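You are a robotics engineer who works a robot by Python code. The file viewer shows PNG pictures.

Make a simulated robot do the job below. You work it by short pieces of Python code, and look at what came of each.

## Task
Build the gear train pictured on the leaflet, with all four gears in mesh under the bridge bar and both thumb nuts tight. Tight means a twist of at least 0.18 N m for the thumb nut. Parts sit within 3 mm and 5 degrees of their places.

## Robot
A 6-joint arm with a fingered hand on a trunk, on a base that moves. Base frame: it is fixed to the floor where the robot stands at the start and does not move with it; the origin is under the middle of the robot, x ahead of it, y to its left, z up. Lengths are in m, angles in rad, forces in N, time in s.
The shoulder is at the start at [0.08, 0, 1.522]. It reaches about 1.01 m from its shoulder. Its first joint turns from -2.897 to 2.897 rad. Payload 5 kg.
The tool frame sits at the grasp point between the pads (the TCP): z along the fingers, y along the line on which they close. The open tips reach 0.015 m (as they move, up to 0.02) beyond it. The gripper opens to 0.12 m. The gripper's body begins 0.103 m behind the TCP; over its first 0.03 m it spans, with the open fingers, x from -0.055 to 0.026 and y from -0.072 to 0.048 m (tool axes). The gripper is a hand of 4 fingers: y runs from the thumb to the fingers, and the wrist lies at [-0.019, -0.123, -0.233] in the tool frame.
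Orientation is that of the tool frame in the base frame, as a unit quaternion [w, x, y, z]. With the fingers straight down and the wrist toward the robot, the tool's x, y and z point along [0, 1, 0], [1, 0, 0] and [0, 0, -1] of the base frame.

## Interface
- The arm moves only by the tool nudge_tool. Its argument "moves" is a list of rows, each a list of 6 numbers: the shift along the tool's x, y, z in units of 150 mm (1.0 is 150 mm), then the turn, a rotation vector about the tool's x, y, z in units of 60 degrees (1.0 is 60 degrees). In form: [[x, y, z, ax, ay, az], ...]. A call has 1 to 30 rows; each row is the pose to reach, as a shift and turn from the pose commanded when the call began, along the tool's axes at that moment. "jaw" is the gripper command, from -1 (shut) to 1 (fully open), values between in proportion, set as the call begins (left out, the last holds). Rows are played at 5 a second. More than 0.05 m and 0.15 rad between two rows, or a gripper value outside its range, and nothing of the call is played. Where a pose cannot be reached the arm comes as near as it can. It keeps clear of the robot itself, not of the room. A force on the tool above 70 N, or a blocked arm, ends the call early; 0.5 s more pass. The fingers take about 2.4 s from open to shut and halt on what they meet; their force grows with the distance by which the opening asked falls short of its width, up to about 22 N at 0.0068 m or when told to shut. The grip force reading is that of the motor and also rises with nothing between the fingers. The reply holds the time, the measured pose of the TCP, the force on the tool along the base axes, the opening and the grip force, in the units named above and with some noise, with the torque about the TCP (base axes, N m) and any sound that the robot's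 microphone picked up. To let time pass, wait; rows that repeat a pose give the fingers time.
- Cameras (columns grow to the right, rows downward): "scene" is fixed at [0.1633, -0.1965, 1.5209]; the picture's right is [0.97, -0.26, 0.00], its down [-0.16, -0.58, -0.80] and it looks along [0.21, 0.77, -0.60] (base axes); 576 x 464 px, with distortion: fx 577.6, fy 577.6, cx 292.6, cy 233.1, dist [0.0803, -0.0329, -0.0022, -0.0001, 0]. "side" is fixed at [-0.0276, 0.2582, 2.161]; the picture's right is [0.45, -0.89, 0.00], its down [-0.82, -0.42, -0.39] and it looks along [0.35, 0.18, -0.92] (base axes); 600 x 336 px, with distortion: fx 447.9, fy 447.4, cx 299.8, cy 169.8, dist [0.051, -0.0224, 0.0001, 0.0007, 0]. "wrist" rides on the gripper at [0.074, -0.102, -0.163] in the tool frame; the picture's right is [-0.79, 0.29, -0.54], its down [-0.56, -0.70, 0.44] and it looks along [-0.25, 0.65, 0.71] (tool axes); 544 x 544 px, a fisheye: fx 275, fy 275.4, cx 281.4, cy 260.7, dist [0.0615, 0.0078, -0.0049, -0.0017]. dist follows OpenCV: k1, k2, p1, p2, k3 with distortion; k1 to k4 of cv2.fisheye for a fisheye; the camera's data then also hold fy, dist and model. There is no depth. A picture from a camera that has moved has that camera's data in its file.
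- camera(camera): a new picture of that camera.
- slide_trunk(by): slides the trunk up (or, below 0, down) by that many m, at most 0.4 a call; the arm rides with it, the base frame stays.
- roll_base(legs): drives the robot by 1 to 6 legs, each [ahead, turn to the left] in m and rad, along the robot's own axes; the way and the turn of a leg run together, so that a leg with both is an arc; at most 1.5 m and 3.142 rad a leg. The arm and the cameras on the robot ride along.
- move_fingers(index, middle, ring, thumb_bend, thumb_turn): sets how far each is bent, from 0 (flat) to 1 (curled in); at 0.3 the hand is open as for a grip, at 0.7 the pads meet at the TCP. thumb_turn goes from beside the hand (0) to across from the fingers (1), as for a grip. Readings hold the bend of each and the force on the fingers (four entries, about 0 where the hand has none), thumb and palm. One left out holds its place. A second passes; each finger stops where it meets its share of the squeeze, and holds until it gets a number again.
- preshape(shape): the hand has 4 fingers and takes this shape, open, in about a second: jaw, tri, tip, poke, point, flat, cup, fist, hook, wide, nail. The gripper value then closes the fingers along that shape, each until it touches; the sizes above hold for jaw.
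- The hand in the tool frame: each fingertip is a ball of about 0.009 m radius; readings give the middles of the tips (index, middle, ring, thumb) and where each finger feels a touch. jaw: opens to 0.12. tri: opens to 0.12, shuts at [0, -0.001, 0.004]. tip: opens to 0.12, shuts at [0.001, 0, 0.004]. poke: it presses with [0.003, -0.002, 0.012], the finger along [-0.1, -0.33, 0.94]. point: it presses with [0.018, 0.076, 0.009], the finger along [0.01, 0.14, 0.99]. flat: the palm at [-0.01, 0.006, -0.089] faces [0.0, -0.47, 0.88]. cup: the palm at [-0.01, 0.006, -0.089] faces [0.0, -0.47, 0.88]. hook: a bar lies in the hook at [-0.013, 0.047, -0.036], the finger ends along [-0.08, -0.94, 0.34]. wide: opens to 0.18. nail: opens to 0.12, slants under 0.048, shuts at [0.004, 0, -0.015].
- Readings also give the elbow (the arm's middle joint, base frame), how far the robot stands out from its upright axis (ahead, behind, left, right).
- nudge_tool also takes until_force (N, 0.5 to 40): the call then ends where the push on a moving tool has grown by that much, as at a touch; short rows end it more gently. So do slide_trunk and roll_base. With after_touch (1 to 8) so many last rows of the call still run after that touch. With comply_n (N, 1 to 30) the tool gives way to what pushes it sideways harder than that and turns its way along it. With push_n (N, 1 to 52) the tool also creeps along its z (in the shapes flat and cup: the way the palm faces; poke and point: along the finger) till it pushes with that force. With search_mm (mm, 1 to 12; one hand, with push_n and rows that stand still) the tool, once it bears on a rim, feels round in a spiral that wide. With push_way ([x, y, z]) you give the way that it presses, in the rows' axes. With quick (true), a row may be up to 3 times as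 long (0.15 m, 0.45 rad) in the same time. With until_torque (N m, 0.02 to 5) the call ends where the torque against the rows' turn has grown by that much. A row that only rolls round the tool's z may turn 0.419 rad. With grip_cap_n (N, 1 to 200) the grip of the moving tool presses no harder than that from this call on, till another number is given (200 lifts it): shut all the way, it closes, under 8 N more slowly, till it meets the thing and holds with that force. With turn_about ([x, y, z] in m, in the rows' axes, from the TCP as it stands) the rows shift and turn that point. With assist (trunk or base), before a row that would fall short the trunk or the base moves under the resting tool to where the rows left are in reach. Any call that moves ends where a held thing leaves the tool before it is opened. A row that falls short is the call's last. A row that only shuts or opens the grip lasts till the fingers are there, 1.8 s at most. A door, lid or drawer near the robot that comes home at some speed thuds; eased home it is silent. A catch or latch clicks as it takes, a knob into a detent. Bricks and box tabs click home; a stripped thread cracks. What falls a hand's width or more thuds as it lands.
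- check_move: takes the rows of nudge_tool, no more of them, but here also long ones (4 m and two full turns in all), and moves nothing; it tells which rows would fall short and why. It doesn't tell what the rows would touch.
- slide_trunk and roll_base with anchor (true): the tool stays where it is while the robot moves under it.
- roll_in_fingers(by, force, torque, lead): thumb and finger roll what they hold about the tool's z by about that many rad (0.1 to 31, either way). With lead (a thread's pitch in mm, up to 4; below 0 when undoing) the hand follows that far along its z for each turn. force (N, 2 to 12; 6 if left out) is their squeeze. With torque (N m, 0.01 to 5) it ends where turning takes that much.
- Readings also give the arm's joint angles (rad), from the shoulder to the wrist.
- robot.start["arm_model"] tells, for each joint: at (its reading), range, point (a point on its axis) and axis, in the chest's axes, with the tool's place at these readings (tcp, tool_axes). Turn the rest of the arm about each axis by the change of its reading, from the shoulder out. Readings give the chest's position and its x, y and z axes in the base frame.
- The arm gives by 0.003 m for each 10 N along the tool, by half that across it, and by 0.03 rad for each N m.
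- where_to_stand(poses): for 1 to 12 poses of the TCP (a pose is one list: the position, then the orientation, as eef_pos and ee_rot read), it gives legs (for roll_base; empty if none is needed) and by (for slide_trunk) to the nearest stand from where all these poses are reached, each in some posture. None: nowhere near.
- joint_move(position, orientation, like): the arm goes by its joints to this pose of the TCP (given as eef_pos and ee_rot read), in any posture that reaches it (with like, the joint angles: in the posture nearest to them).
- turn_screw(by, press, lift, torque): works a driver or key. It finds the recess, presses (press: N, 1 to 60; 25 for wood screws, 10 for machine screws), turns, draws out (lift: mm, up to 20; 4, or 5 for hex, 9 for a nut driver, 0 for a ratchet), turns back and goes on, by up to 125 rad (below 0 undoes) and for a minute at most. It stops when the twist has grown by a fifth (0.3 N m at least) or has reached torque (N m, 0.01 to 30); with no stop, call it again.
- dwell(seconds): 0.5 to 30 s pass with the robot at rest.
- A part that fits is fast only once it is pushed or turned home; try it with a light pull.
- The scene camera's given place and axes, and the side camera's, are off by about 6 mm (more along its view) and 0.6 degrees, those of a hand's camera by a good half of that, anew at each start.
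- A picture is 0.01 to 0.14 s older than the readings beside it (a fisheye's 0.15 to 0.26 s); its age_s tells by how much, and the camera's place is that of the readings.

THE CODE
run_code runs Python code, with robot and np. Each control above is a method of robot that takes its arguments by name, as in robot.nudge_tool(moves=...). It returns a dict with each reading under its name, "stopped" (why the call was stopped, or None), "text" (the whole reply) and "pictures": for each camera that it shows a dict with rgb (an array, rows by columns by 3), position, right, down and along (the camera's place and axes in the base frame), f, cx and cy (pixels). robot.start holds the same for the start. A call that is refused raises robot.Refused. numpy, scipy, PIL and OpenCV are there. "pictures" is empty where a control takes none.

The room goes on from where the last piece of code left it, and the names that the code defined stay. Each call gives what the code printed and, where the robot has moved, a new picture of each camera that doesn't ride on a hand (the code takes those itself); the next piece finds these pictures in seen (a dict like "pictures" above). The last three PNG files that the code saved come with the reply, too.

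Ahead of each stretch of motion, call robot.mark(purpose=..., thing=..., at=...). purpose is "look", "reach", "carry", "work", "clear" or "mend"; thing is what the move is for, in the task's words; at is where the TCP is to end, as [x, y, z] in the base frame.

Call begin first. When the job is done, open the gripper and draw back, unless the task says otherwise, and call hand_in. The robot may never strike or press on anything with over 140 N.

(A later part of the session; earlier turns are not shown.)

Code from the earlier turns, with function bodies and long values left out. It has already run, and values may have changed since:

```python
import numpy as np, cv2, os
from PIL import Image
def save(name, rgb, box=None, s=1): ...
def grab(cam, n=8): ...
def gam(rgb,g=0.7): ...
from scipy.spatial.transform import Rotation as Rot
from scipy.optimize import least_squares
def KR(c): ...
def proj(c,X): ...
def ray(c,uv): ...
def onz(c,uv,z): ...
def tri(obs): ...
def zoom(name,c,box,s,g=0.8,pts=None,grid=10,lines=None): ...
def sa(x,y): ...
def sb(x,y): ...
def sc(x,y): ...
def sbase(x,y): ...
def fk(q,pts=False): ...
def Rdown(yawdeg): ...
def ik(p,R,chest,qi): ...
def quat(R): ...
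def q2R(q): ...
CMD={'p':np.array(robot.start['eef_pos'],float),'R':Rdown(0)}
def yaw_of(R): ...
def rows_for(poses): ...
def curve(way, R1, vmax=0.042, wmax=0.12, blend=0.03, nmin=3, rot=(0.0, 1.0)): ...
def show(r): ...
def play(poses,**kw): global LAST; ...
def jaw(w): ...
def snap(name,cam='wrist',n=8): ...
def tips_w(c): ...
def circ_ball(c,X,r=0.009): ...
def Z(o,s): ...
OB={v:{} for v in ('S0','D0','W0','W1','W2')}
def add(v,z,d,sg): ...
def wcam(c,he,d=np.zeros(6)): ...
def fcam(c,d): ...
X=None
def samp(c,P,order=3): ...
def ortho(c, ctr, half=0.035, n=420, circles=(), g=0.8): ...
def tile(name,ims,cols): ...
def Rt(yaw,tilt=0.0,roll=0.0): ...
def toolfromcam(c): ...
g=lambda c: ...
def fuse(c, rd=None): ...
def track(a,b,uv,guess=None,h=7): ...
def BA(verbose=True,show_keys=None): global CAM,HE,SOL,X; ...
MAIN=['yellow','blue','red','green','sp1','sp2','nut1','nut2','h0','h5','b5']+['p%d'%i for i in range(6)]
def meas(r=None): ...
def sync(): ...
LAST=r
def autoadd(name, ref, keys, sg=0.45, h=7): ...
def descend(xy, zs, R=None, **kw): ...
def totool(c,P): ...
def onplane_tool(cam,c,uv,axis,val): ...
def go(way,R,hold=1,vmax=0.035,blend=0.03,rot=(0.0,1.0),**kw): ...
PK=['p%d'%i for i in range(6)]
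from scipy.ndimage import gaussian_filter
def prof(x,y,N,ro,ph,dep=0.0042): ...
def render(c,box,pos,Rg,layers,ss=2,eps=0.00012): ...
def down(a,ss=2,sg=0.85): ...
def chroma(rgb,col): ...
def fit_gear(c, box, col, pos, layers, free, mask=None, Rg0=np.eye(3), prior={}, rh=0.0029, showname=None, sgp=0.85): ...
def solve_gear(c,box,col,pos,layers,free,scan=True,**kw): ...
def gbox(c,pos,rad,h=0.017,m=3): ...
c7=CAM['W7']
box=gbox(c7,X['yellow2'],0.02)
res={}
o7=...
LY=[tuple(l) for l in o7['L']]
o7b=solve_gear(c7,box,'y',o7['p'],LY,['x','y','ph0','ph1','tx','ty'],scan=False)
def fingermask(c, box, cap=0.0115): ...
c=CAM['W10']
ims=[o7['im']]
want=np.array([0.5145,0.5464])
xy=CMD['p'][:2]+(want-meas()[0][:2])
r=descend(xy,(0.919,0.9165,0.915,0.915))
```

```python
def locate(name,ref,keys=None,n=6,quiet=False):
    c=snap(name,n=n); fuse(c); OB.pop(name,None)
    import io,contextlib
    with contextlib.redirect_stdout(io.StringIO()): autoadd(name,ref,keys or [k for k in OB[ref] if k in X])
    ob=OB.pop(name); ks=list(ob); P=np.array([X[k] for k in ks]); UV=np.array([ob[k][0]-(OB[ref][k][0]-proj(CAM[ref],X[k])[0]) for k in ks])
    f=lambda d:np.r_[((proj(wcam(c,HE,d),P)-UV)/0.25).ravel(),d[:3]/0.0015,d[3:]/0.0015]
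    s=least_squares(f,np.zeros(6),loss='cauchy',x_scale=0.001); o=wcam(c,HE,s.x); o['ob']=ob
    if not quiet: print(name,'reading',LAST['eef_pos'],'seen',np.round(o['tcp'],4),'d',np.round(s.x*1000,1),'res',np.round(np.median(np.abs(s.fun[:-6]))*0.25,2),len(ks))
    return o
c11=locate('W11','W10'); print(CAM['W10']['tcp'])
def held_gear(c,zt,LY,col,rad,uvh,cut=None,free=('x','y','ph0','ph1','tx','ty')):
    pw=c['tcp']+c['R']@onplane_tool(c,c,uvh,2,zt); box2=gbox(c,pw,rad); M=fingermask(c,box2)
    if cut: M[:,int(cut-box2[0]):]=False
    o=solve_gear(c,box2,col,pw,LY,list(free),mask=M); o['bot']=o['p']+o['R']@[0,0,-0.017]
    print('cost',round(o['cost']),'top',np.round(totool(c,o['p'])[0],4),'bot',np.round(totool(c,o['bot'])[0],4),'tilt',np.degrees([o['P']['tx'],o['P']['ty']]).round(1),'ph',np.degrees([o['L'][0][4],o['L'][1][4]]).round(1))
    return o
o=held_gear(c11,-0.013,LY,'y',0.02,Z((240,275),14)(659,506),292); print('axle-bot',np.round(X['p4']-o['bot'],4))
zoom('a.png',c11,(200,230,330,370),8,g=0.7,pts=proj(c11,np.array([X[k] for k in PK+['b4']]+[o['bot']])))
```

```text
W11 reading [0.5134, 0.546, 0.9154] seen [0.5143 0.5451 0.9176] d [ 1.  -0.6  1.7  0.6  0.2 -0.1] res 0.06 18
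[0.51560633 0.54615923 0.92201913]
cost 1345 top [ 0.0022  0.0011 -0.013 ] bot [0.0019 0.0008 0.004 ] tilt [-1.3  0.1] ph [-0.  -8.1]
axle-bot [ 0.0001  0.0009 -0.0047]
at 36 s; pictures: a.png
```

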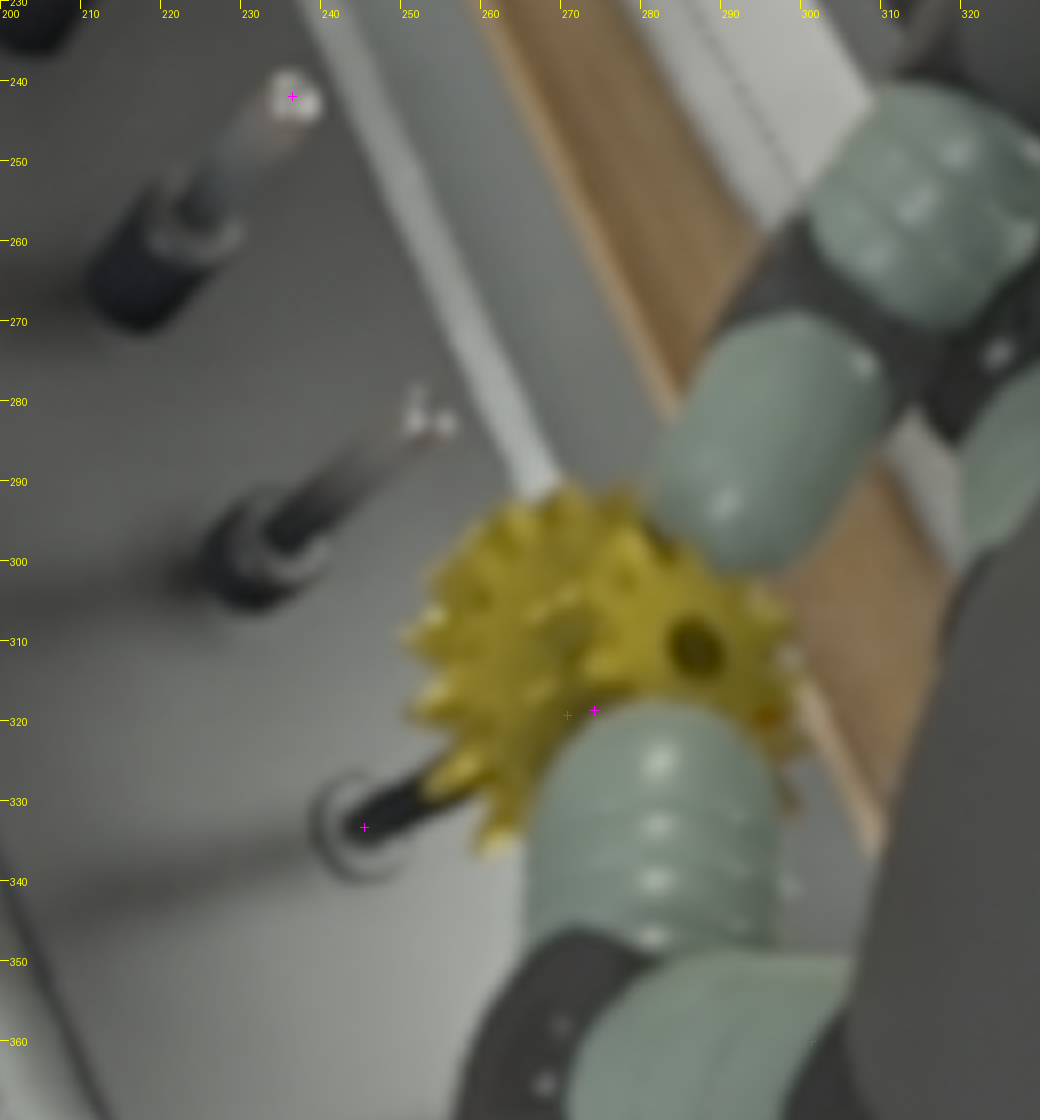

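```python
xy=CMD['p'][:2]+[0.0009,0.0004]
r=descend(xy,(0.9145,0.9138,0.913,0.912,0.911,0.910,0.909,0.908,0.906,0.904,0.904),until_force=1.5); print(r['fingertips'])
c12=locate('W12','W10')
o=held_gear(c12,-0.013,LY,'y',0.02,Z((240,275),14)(659,506),292); print('axle-bot',np.round(X['p4']-o['bot'],4))
zoom('a.png',c12,(200,230,330,370),8,g=0.7,pts=proj(c12,np.array([X[k] for k in PK+['b4']]+[o['bot']])))
```

```text
t 38.2 stop: stopped in row 8: the force on the tool changed by as much as was asked; the commanded pose now lies on the row's line, as far along as the tool got | pos [0.5145, 0.547, 0.9116] cmd [0.5146 0.5461 0.904 ] yaw 50.01 z [-0.0056  0.0021 -1.    ] F [-0.4, 0.4, -0.1] T [-0.03, 0.01, -0.02] w 0.017 gf 8.0 ff [6.3, 0.0, 0.1, 0.1, 6.9, 0.0]
   >> touch: [[0.0017, 0.0109, -0.0099], -, -, [0.0017, -0.0113, -0.0119]]
   >> stopped in row 8: the force on the tool changed by as much as was asked; the commanded pose now lies on the row's line, as far along as the tool got
[[0.0047, 0.018, -0.0135], [-0.0116, -0.0017, -0.069], [-0.0322, -0.0052, -0.0774], [0.0028, -0.0181, -0.0166]]
W12 reading [0.5145, 0.547, 0.9116] seen [0.5152 0.5463 0.9113] d [ 0.2 -0.4 -0.5 -0.   1.   0.1] res 0.07 18
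cost 1406 top [ 0.0023  0.001  -0.013 ] bot [0.0017 0.0002 0.004 ] tilt [-3.1  0.6] ph [-0.1 -7.7]
axle-bot [-0.0005  0.0002  0.0016]
at 38 s; pictures: scene, side, a.png
```

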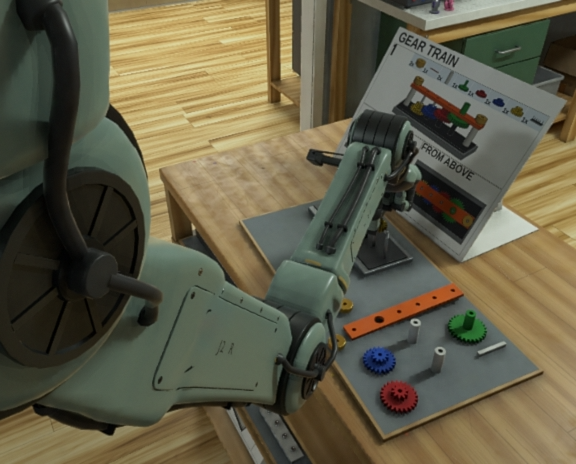

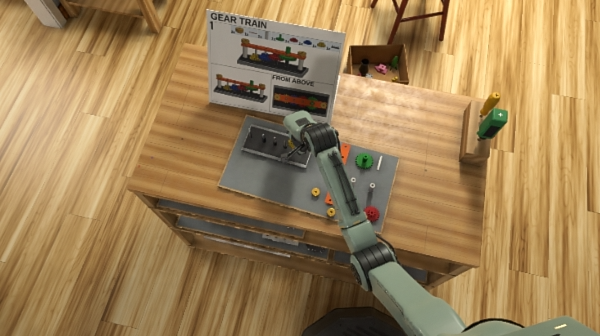

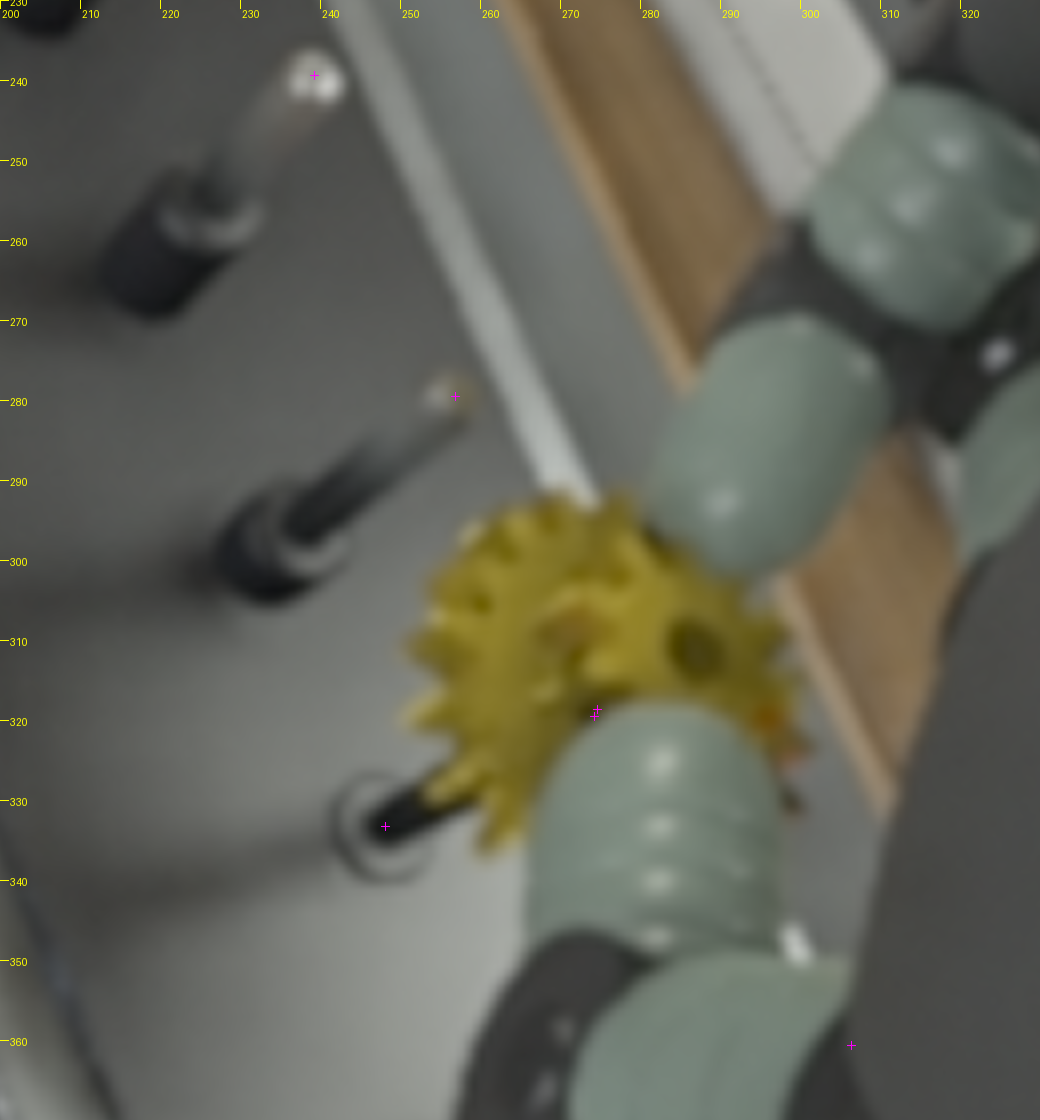

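```python
xy=CMD['p'][:2]+[-0.0005,-0.0009]
r=descend(xy,(0.9116,0.911,0.910,0.909,0.908,0.9065,0.905,0.903,0.901,0.901),until_force=2.5); print(r['fingertips'])
c12=locate('W12','W10')
o=held_gear(c12,-0.013,LY,'y',0.02,Z((240,275),14)(659,506),292); print('axle-bot',np.round(X['p4']-o['bot'],4),'axle-top',np.round(X['p4']-o['p'],4))
zoom('a.png',c12,(200,230,330,370),8,g=0.7,pts=proj(c12,np.array([X[k] for k in PK+['b4']]+[o['bot']])))
```

```text
t 40.3 stop: stopped in row 8: the force on the tool changed by as much as was asked; the commanded pose now lies on the row's line, as far along as the tool got | pos [0.5155, 0.5464, 0.9065] cmd [0.5141 0.5452 0.901 ] yaw 50.01 z [-0.0056  0.0021 -1.    ] F [0.3, -0.5, -0.3] T [0.02, 0.02, 0.0] w 0.0169 gf 7.8 ff [6.7, 0.0, 0.1, 0.0, 6.3, 0.1]
   >> touch: [[0.0023, 0.0108, -0.0084], -, -, [0.0029, -0.0126, -0.0097]]
   >> stopped in row 8: the force on the tool changed by as much as was asked; the commanded pose now lies on the row's line, as far along as the tool got
[[0.0047, 0.0165, -0.0148], [-0.0116, -0.0017, -0.069], [-0.0322, -0.0052, -0.0774], [0.0042, -0.0182, -0.0164]]
W12 reading [0.5155, 0.5464, 0.9065] seen [0.5149 0.5454 0.9068] d [-0.3 -0.6  0.2  0.8  0.8  0.1] res 0.12 18
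cost 1316 top [ 0.0029  0.0003 -0.013 ] bot [0.0025 0.0002 0.004 ] tilt [-1.  -0.8] ph [ -1.7 -11. ]
axle-bot [0.0003 0.0006 0.0061] axle-top [ 0.0005  0.0003 -0.0109]
at 40 s; pictures: scene, side, a.png
```

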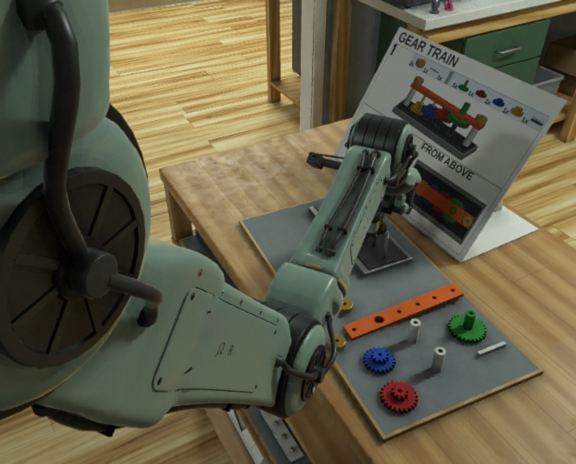

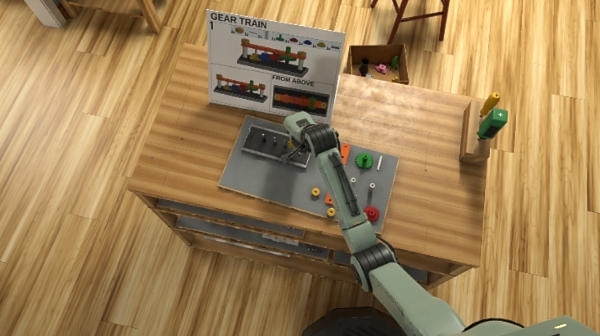

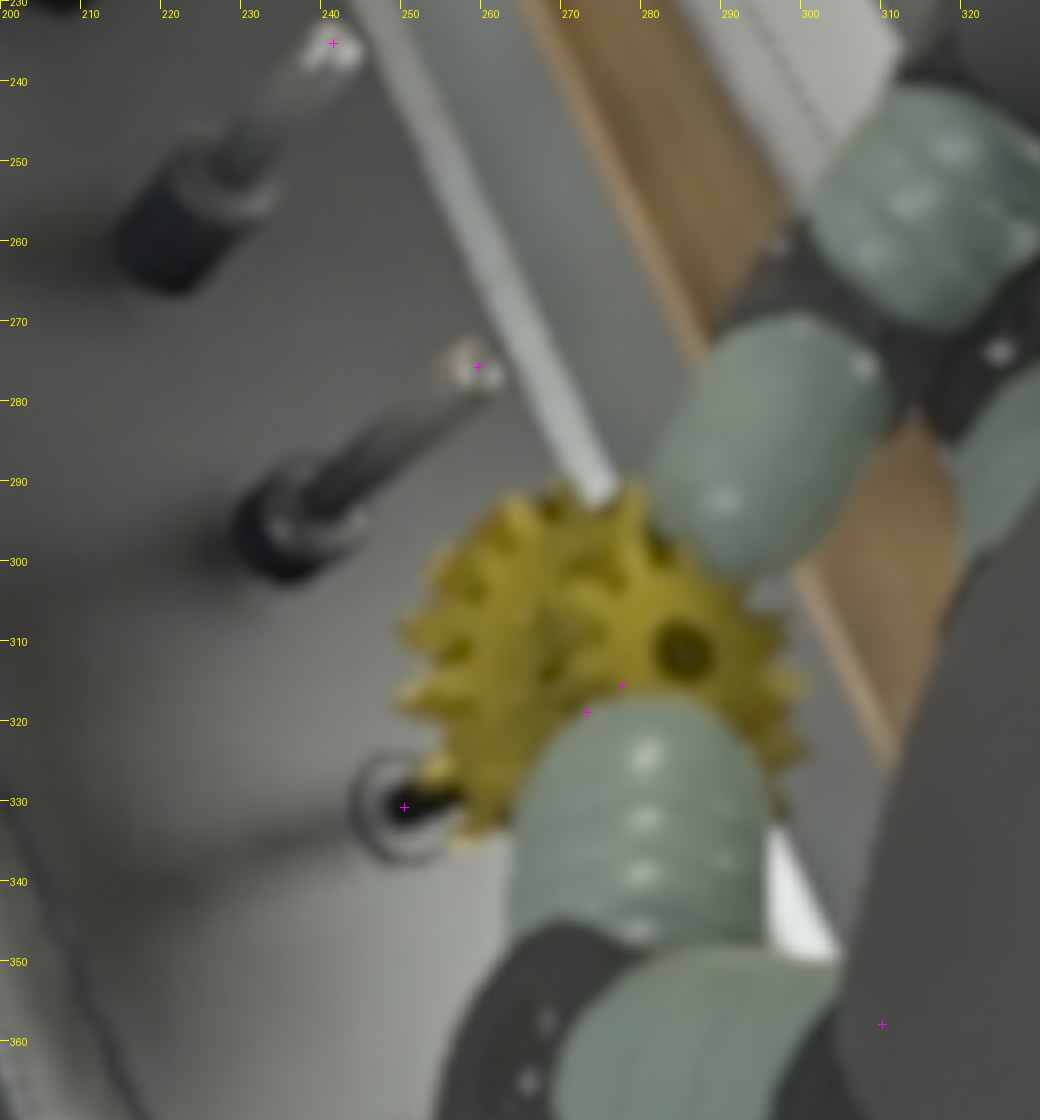

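```python
xy=CMD['p'][:2]+[-0.0005,0.0]
r=descend(xy,(0.905,0.902,0.898,0.894,0.890,0.886,0.882,0.878,0.875,0.873,0.8715,0.8705,0.8695,0.8685,0.8675,0.8665),until_force=4.0,comply_n=1.5); print(r['fingertips'])
c12=locate('W12','W10')
o=held_gear(c12,-0.013,LY,'y',0.02,Z((240,275),14)(659,506),292); print('axle-bot',np.round(X['p4']-o['bot'],4),'axle-top',np.round(X['p4']-o['p'],4))
zoom('a.png',c12,(200,210,360,390),6,g=0.7,pts=proj(c12,np.array([X[k] for k in PK+['b4']]+[o['bot']])))
S12=snap('S12','scene'); zoom('b.png',S12,(330,180,430,280),10)
```

```text
t 43.7 stop: None | pos [0.5136, 0.5458, 0.8693] cmd [0.5136 0.5452 0.8665] yaw 50.01 z [-0.0031  0.0032 -1.    ] F [1.1, -0.7, 3.7] T [0.0, 0.03, 0.0] w 0.0165 gf 8.5 ff [7.6, 0.0, 0.0, 0.0, 7.8, 0.1]
   >> touch: [[0.0022, 0.0115, -0.0094], -, -, [0.0027, -0.0112, -0.0097]]
[[0.0057, 0.018, -0.0135], [-0.0116, -0.0017, -0.069], [-0.0322, -0.0052, -0.0774], [0.0027, -0.0181, -0.0167]]
W12 reading [0.5136, 0.5458, 0.8693] seen [0.5144 0.5453 0.8697] d [ 0.4 -0.3  0.2 -0.5  0.8  0.7] res 0.09 17
cost 601 top [ 0.0025  0.0009 -0.013 ] bot [0.0029 0.001  0.004 ] tilt [1.1 1. ] ph [ 1.1 -7.8]
axle-bot [ 0.0006 -0.0001  0.0432] axle-top [0.0003 0.0002 0.0262]
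at 44 s; pictures: scene, side, a.png, b.png
```

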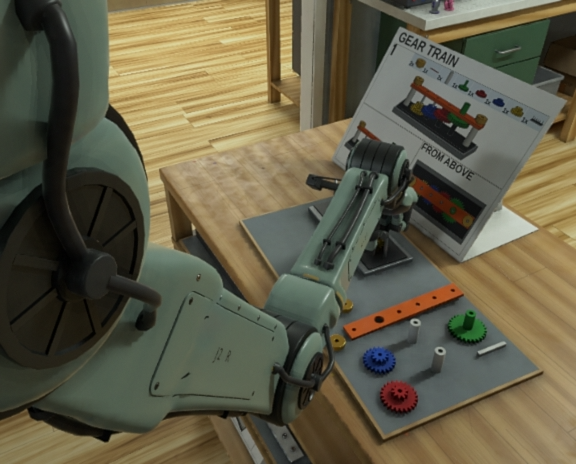

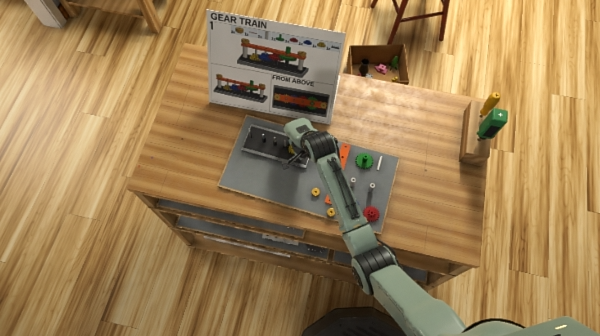

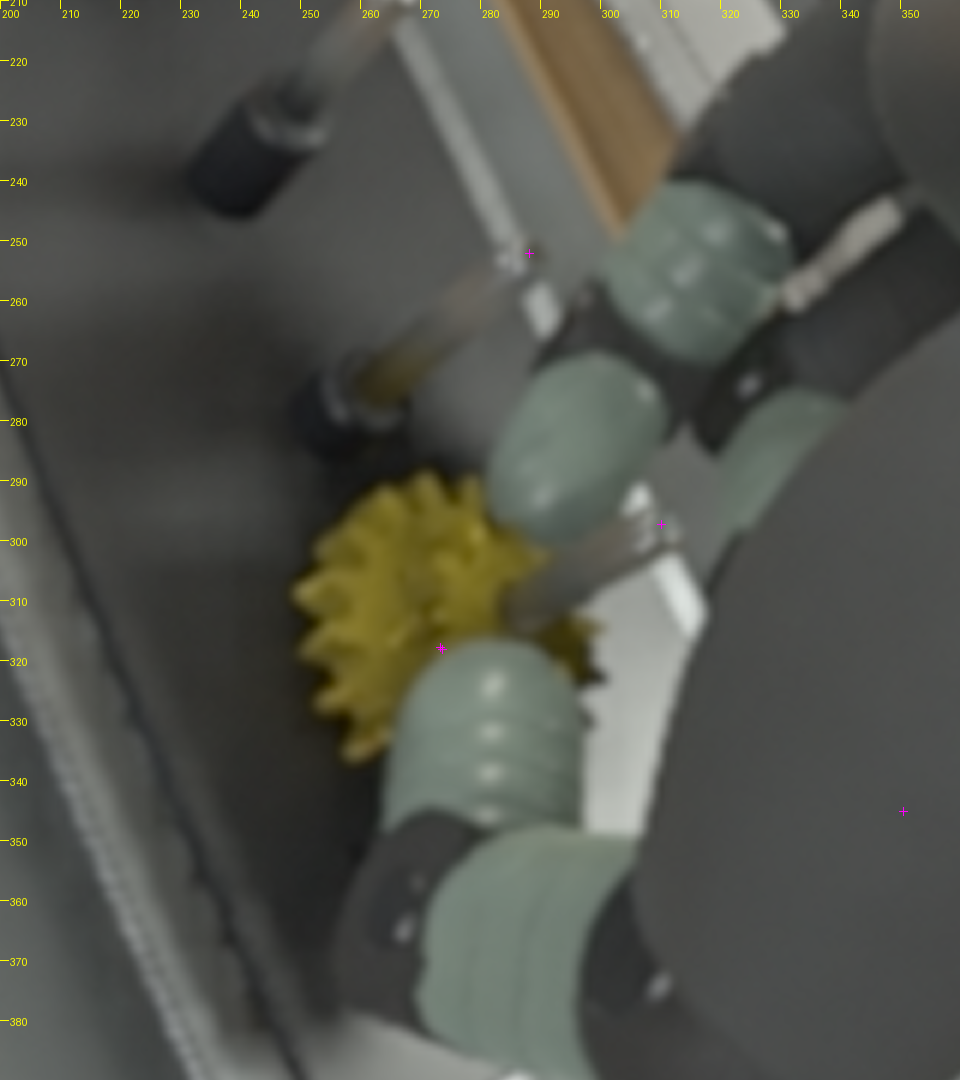

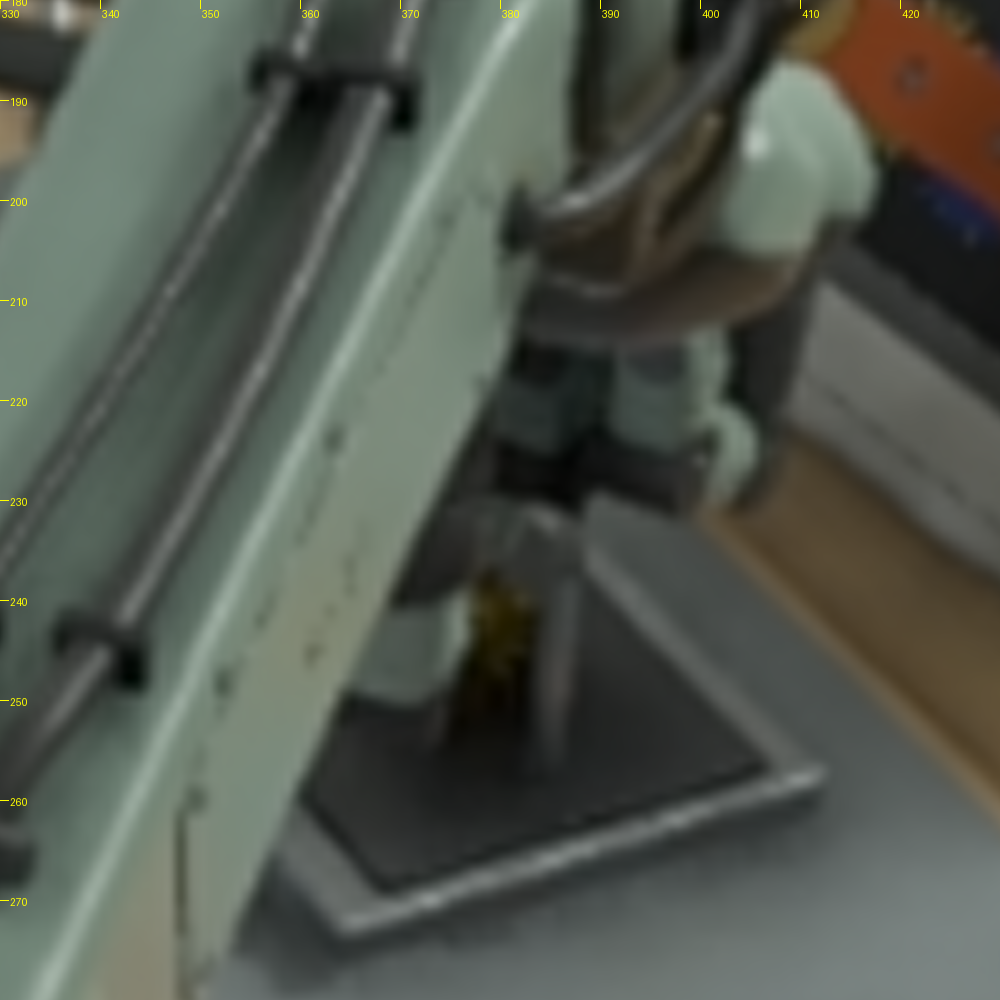

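```python
robot.mark(purpose='clear',thing='yellow gear',at=[0.514,0.545,0.93])
CMD['p']=np.array([0.5136,0.5455,0.8680])
r=play([(CMD['p']+[0,0,0.0008],CMD['R']),(CMD['p']+[0,0,0.0015],CMD['R'])],jaw=jaw(0.030)); print(r['fingertips'])
robot.mark(purpose='reach',thing='spacer',at=[0.496,0.3335,0.866])
R1=Rt(50); t=X['sp1']-R1@np.array([0.0038,-0.0003,0])
p=CMD['p']
r=go([(p[0],p[1],0.945),(t[0],t[1],0.935),(t[0]-0.0005,t[1],0.866)],R1,hold=2,blend=0.035); print(r['fingertips'],t)
W13=snap('W13'); fuse(W13); S13=snap('S13','scene')
c=wcam(W13,HE); cs=fcam(S13,SOL.x[6:12]); T=tips_w(c)
zoom('a.png',c,(220,240,360,390),7,g=0.7,pts=proj(c,X['sp1']),lines=[circ_ball(c,T[i]) for i in (0,3)])
zoom('w.png',c,(0,0,544,544),2,grid=50,pts=proj(c,np.array(list(X.values()))))
```

```text
t 45.2 stop: None | pos [0.5143, 0.5457, 0.8679] cmd [0.5136 0.5455 0.8695] yaw 50.01 z [-0.0056  0.0021 -1.    ] F [-0.5, -0.2, -0.2] T [-0.02, 0.01, 0.03] w 0.0316 gf 0.2 ff [0.1, 0.0, 0.1, 0.0, 0.1, 0.0]
[[0.003, 0.0253, -0.0141], [-0.0119, -0.0042, -0.0564], [-0.0326, -0.0079, -0.0655], [0.0028, -0.0253, -0.0173]]
t 48.1 stop: None | pos [0.4973, 0.3337, 0.8652] cmd [0.4958 0.3337 0.866 ] yaw 50.01 z [-7.0e-04 -1.9e-03 -1.0e+00] F [-0.6, -0.1, 0.3] T [0.01, -0.03, 0.01] w 0.0316 gf 0.0 ff [0.0, 0.0, 0.0, 0.0, 0.1, 0.0]
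   >> mean force: [0.36, 0.55, -0.05]
[[0.003, 0.0253, -0.0141], [-0.0116, -0.004, -0.0562], [-0.0326, -0.0079, -0.0655], [0.0028, -0.0253, -0.0173]] [0.49626584 0.33370782 0.88888742]
at 48 s; pictures: scene, side, a.png, w.png
```

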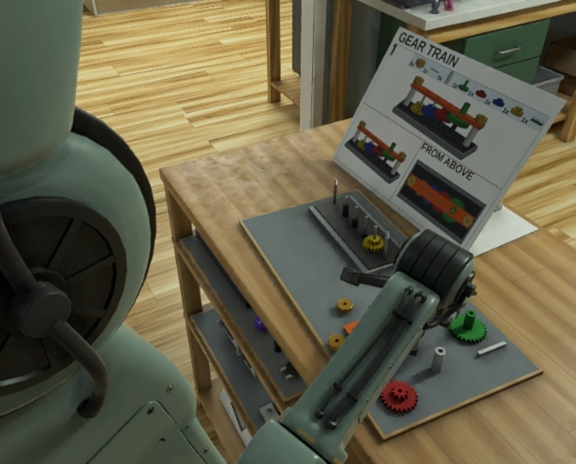

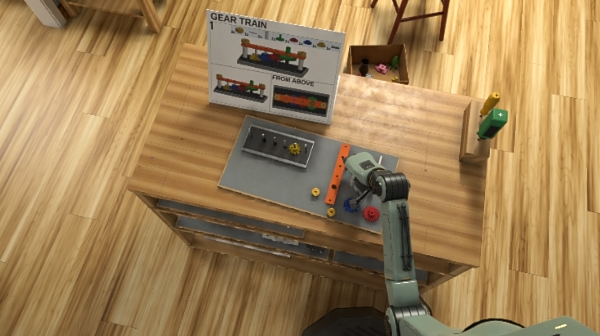

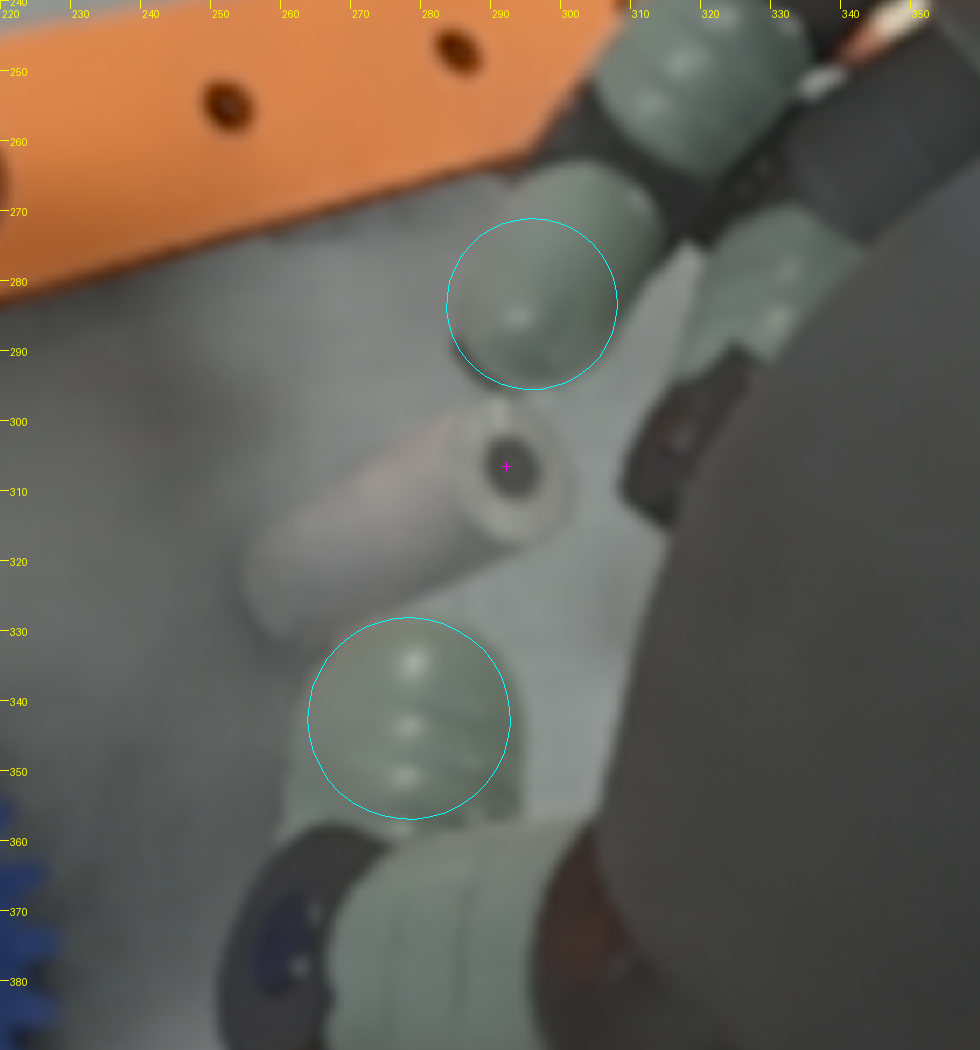

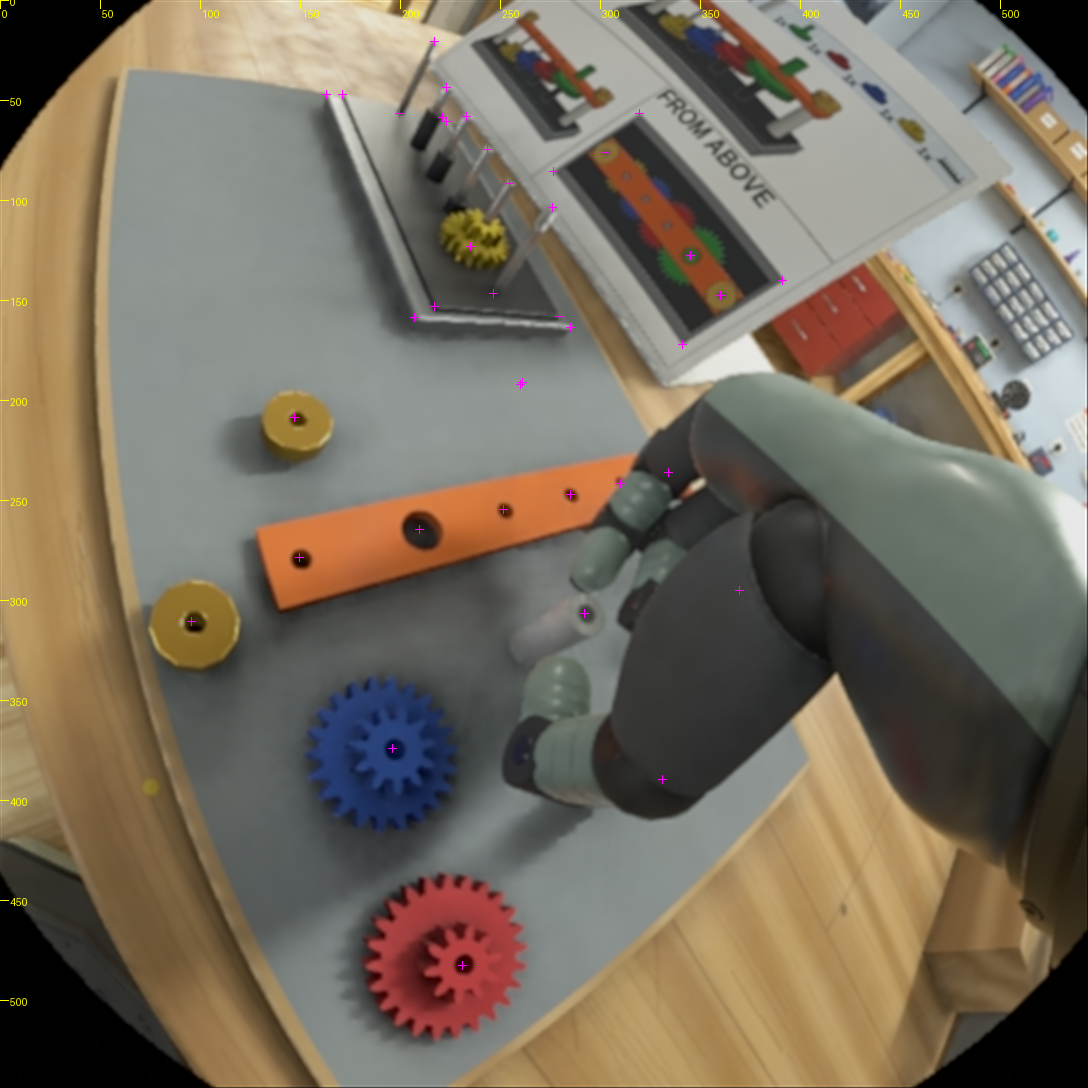

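```python
za=Z((220,240),7)
h=onplane_tool(c,c,za(512,467),2,c['tcp'][2]-X['sp1'][2]); print('spacer in tool',h)
d=h[:2]-np.array([0.0036,0.0]); dw=c['R']@np.r_[d,0]; print(dw)
robot.mark(purpose='reach',thing='spacer',at=list(np.round(c['tcp']+dw,4)))
p=CMD['p']+dw*[1,1,0]
r=play([(p,CMD['R'])]*4,jaw=-1,grip_cap_n=8); print(r['fingertips'])
W14=snap('W14'); fuse(W14); c14=wcam(W14,HE)
zoom('a.png',c14,(240,260,340,360),9,g=0.7,pts=proj(c14,X['sp1']))
```

```text
spacer in tool [ 0.00423202 -0.00077742 -0.02395476]
[-9.83793958e-04 -1.89694597e-04  1.62697087e-06]
t 49.4 stop: None | pos [0.4953, 0.3338, 0.8652] cmd [0.4948 0.3335 0.866 ] yaw 50.01 z [ 0.  0. -1.] F [0.1, 0.0, 0.4] T [-0.01, 0.0, -0.02] w 0.0109 gf 6.7 ff [1.3, 0.0, 0.1, 0.0, 0.9, 0.0]
   >> mean force: [0.07, 0.15, -0.01]
   >> touch: [[0.0047, 0.0053, -0.0133], -, -, [0.0027, -0.0106, -0.0171]]
[[0.0058, 0.0131, -0.0132], [-0.0116, -0.004, -0.0562], [-0.0326, -0.0079, -0.0655], [0.0027, -0.0186, -0.0162]]
at 49 s; pictures: scene, side, a.png
```

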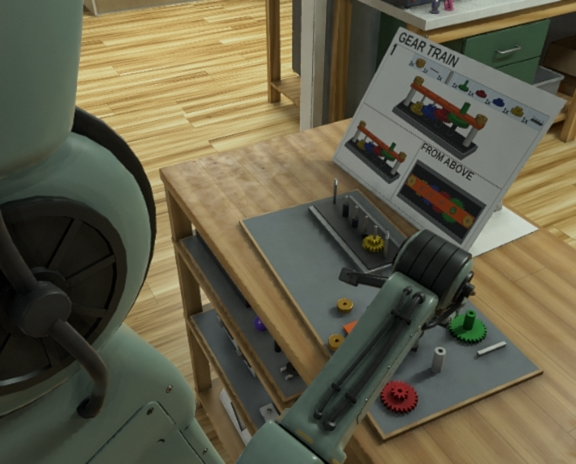

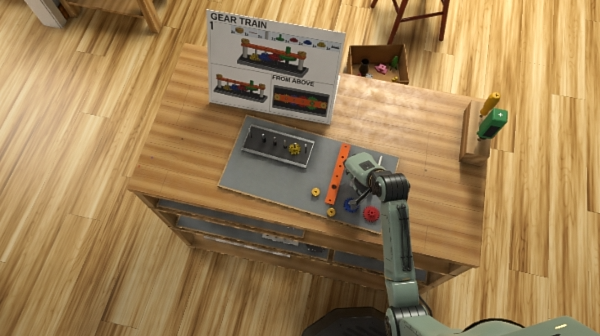

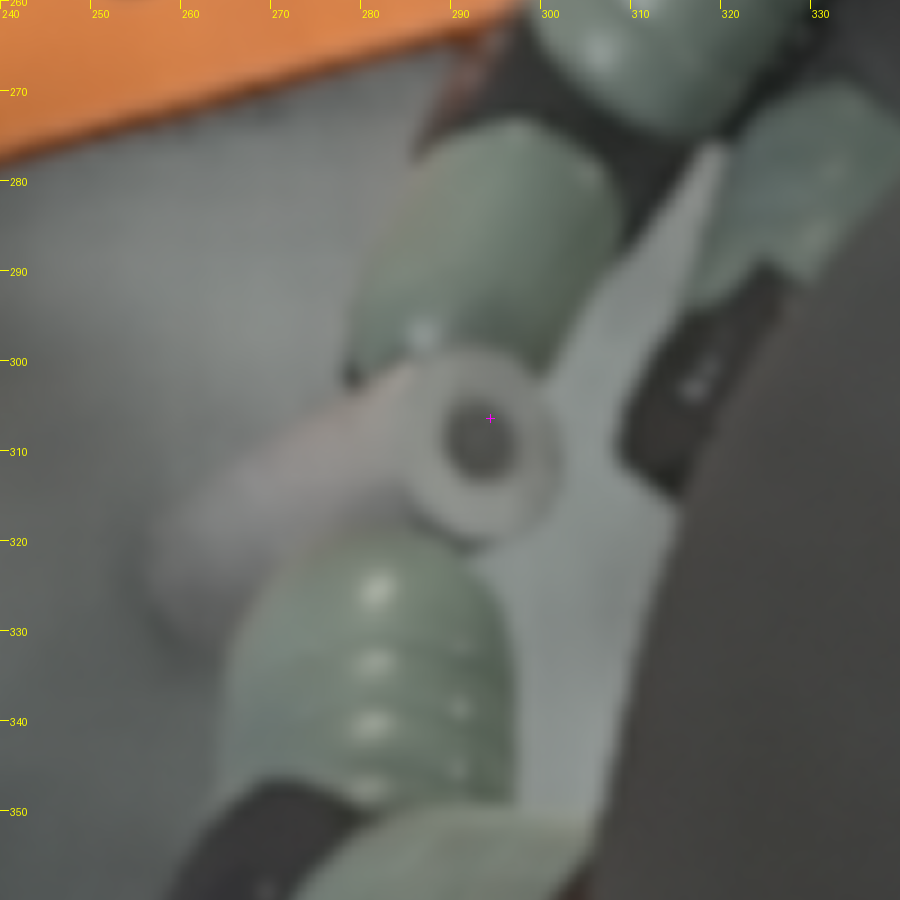

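```python
R1=Rt(50); t=X['p5']-R1@np.array([0.004,-0.0015,0])
robot.mark(purpose='carry',thing='spacer',at=[round(t[0],4),round(t[1],4),0.881])
p=CMD['p']
r=go([(p[0],p[1],0.905),(t[0]-0.005,t[1]-0.04,0.953),(t[0]-0.0006,t[1]-0.0004,0.947)],R1,hold=2,vmax=0.026,blend=0.03); print(r['fingertips'],t)
c15=locate('W15','W10',n=10); S15=snap('S15','scene',n=10); cs=fcam(S15,SOL.x[6:12])
zoom('a.png',c15,(220,270,330,380),10,g=0.8,pts=proj(c15,np.array([X[k] for k in PK+['b5']])))
zoom('b.png',cs,(350,180,430,265),12,pts=proj(cs,np.array([X[k] for k in PK+['b5']])))
```

```text
t 52.1 stop: None | pos [0.5235, 0.5112, 0.9461] cmd [0.523  0.5106 0.947 ] yaw 50.01 z [-7.0e-04 -1.9e-03 -1.0e+00] F [-0.1, 0.1, -0.7] T [0.03, 0.01, 0.01] w 0.0086 gf 8.0 ff [6.2, 0.0, 0.0, 0.1, 6.4, 0.0]
   >> mean force: [0.37, 0.54, 0.62]
   >> touch: [[0.0063, 0.0049, -0.0145], -, -, [0.0013, -0.0093, -0.0174]]
[[0.0052, 0.0105, -0.0153], [-0.0115, -0.0028, -0.0686], [-0.033, -0.0048, -0.078], [0.0034, -0.0166, -0.0172]] [0.52361107 0.51101545 0.92160674]
W15 reading [0.5235, 0.5112, 0.9461] seen [0.5244 0.5104 0.9461] d [ 0.9 -0.9  0.2 -0.6  0.3 -0.7] res 0.12 18
at 52 s; pictures: scene, side, a.png, b.png
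```

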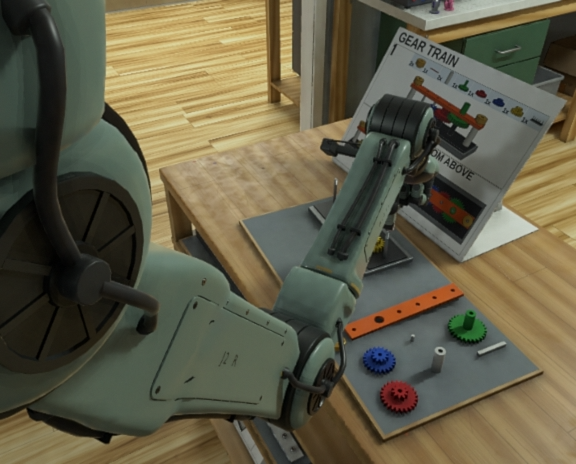

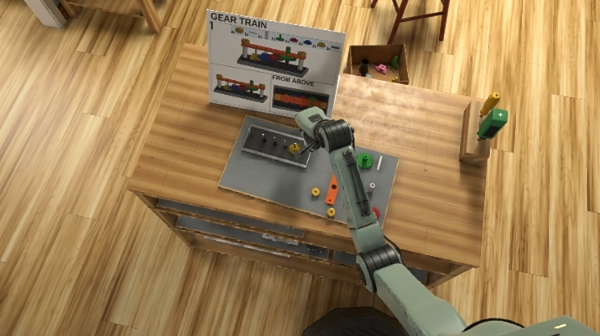

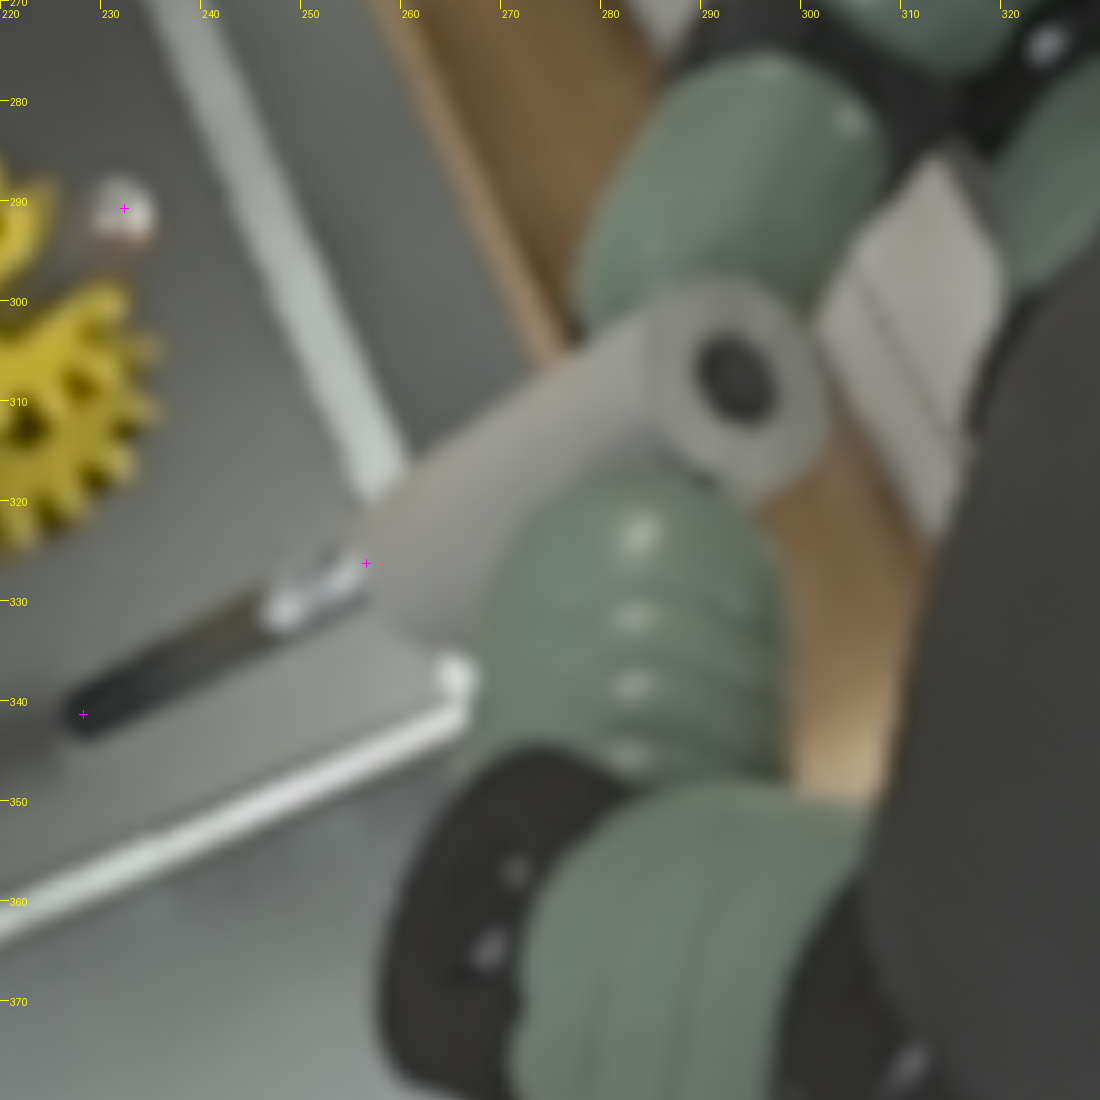

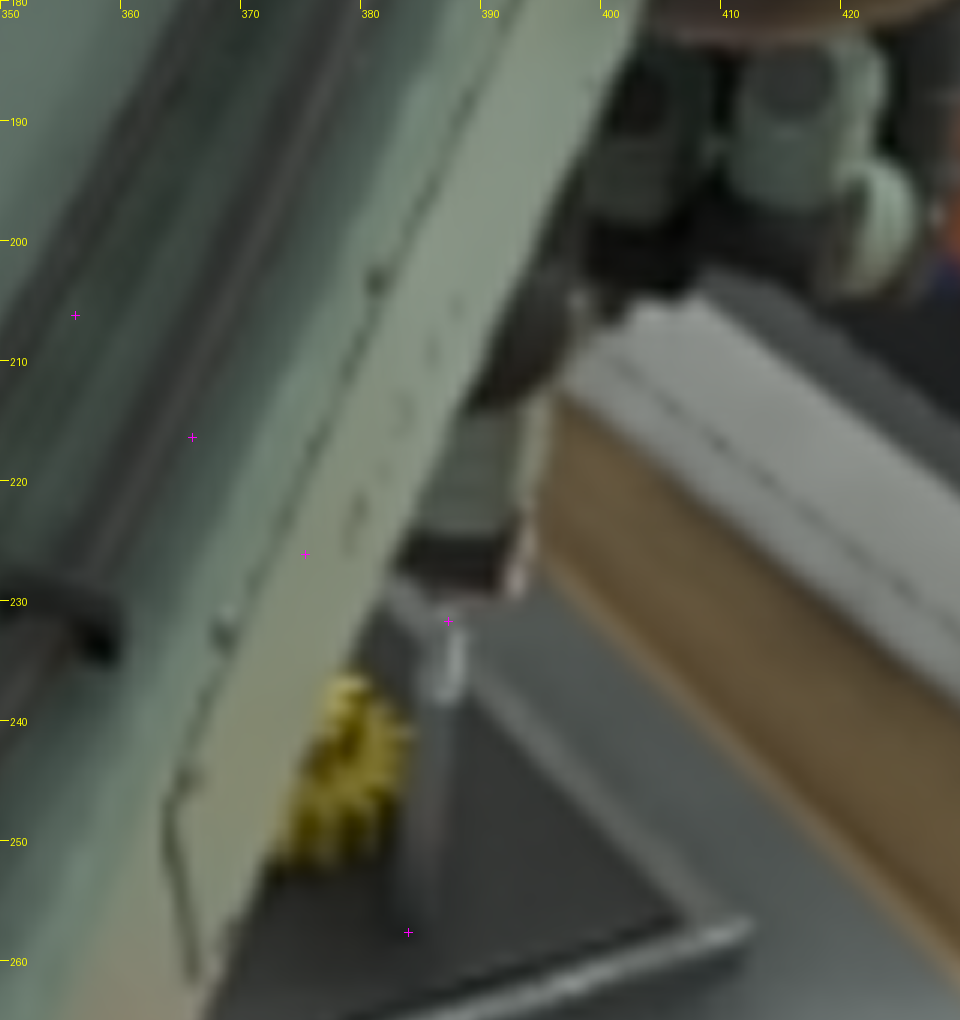

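```python
def cyl_lines(c,top,axis,L,r):
    a=np.cross(axis,[1,0,0.]); a/=np.linalg.norm(a); b=np.cross(axis,a); t=np.linspace(0,2*np.pi,48)
    ring=lambda p,rr:p+rr*(np.outer(np.cos(t),a)+np.outer(np.sin(t),b))
    v=top-c['position']; v=v-axis*(v@axis); D=np.linalg.norm(v); v/=D; n=np.cross(axis,v); k=r/D
    sides=[np.array([top+r*(s*n*np.sqrt(1-k*k)-v*k)+axis*u for u in np.linspace(0,L,12)]) for s in (1,-1)]
    return [proj(c,q) for q in [ring(top,r),ring(top+axis*L,r),ring(top,0.003)]+sides]
def stretch(c,box,lo,hi): 
    o=dict(c); o['rgb']=np.clip((c['rgb']-lo)/(hi-lo),0,1)*255; return o
c13=wcam(W13,HE); top13=c13['tcp']+c13['R']@h
dn=np.array([0,0,-1.])
zoom('a.png',stretch(c13,None,55,150),(245,285,315,345),14,g=1,lines=cyl_lines(c13,top13,dn,0.0397,0.0075))
ht=onplane_tool(c15,c15,Z((220,270),10)(737,378),2,-0.0236); top=c15['tcp']+c15['R']@ht; print(ht, X['p5']-top)
zoom('b.png',stretch(c15,None,70,160),(245,285,315,345),14,g=1,lines=cyl_lines(c15,top,dn,0.0397,0.0075))
zoom('c.png',stretch(c15,None,70,160),(245,285,315,345),14,g=1)
```

```text
[ 0.00342243 -0.00101035 -0.0236    ] [-0.00152782  0.00054027 -0.04811902]
at 52 s; pictures: a.png, b.png, c.png
```

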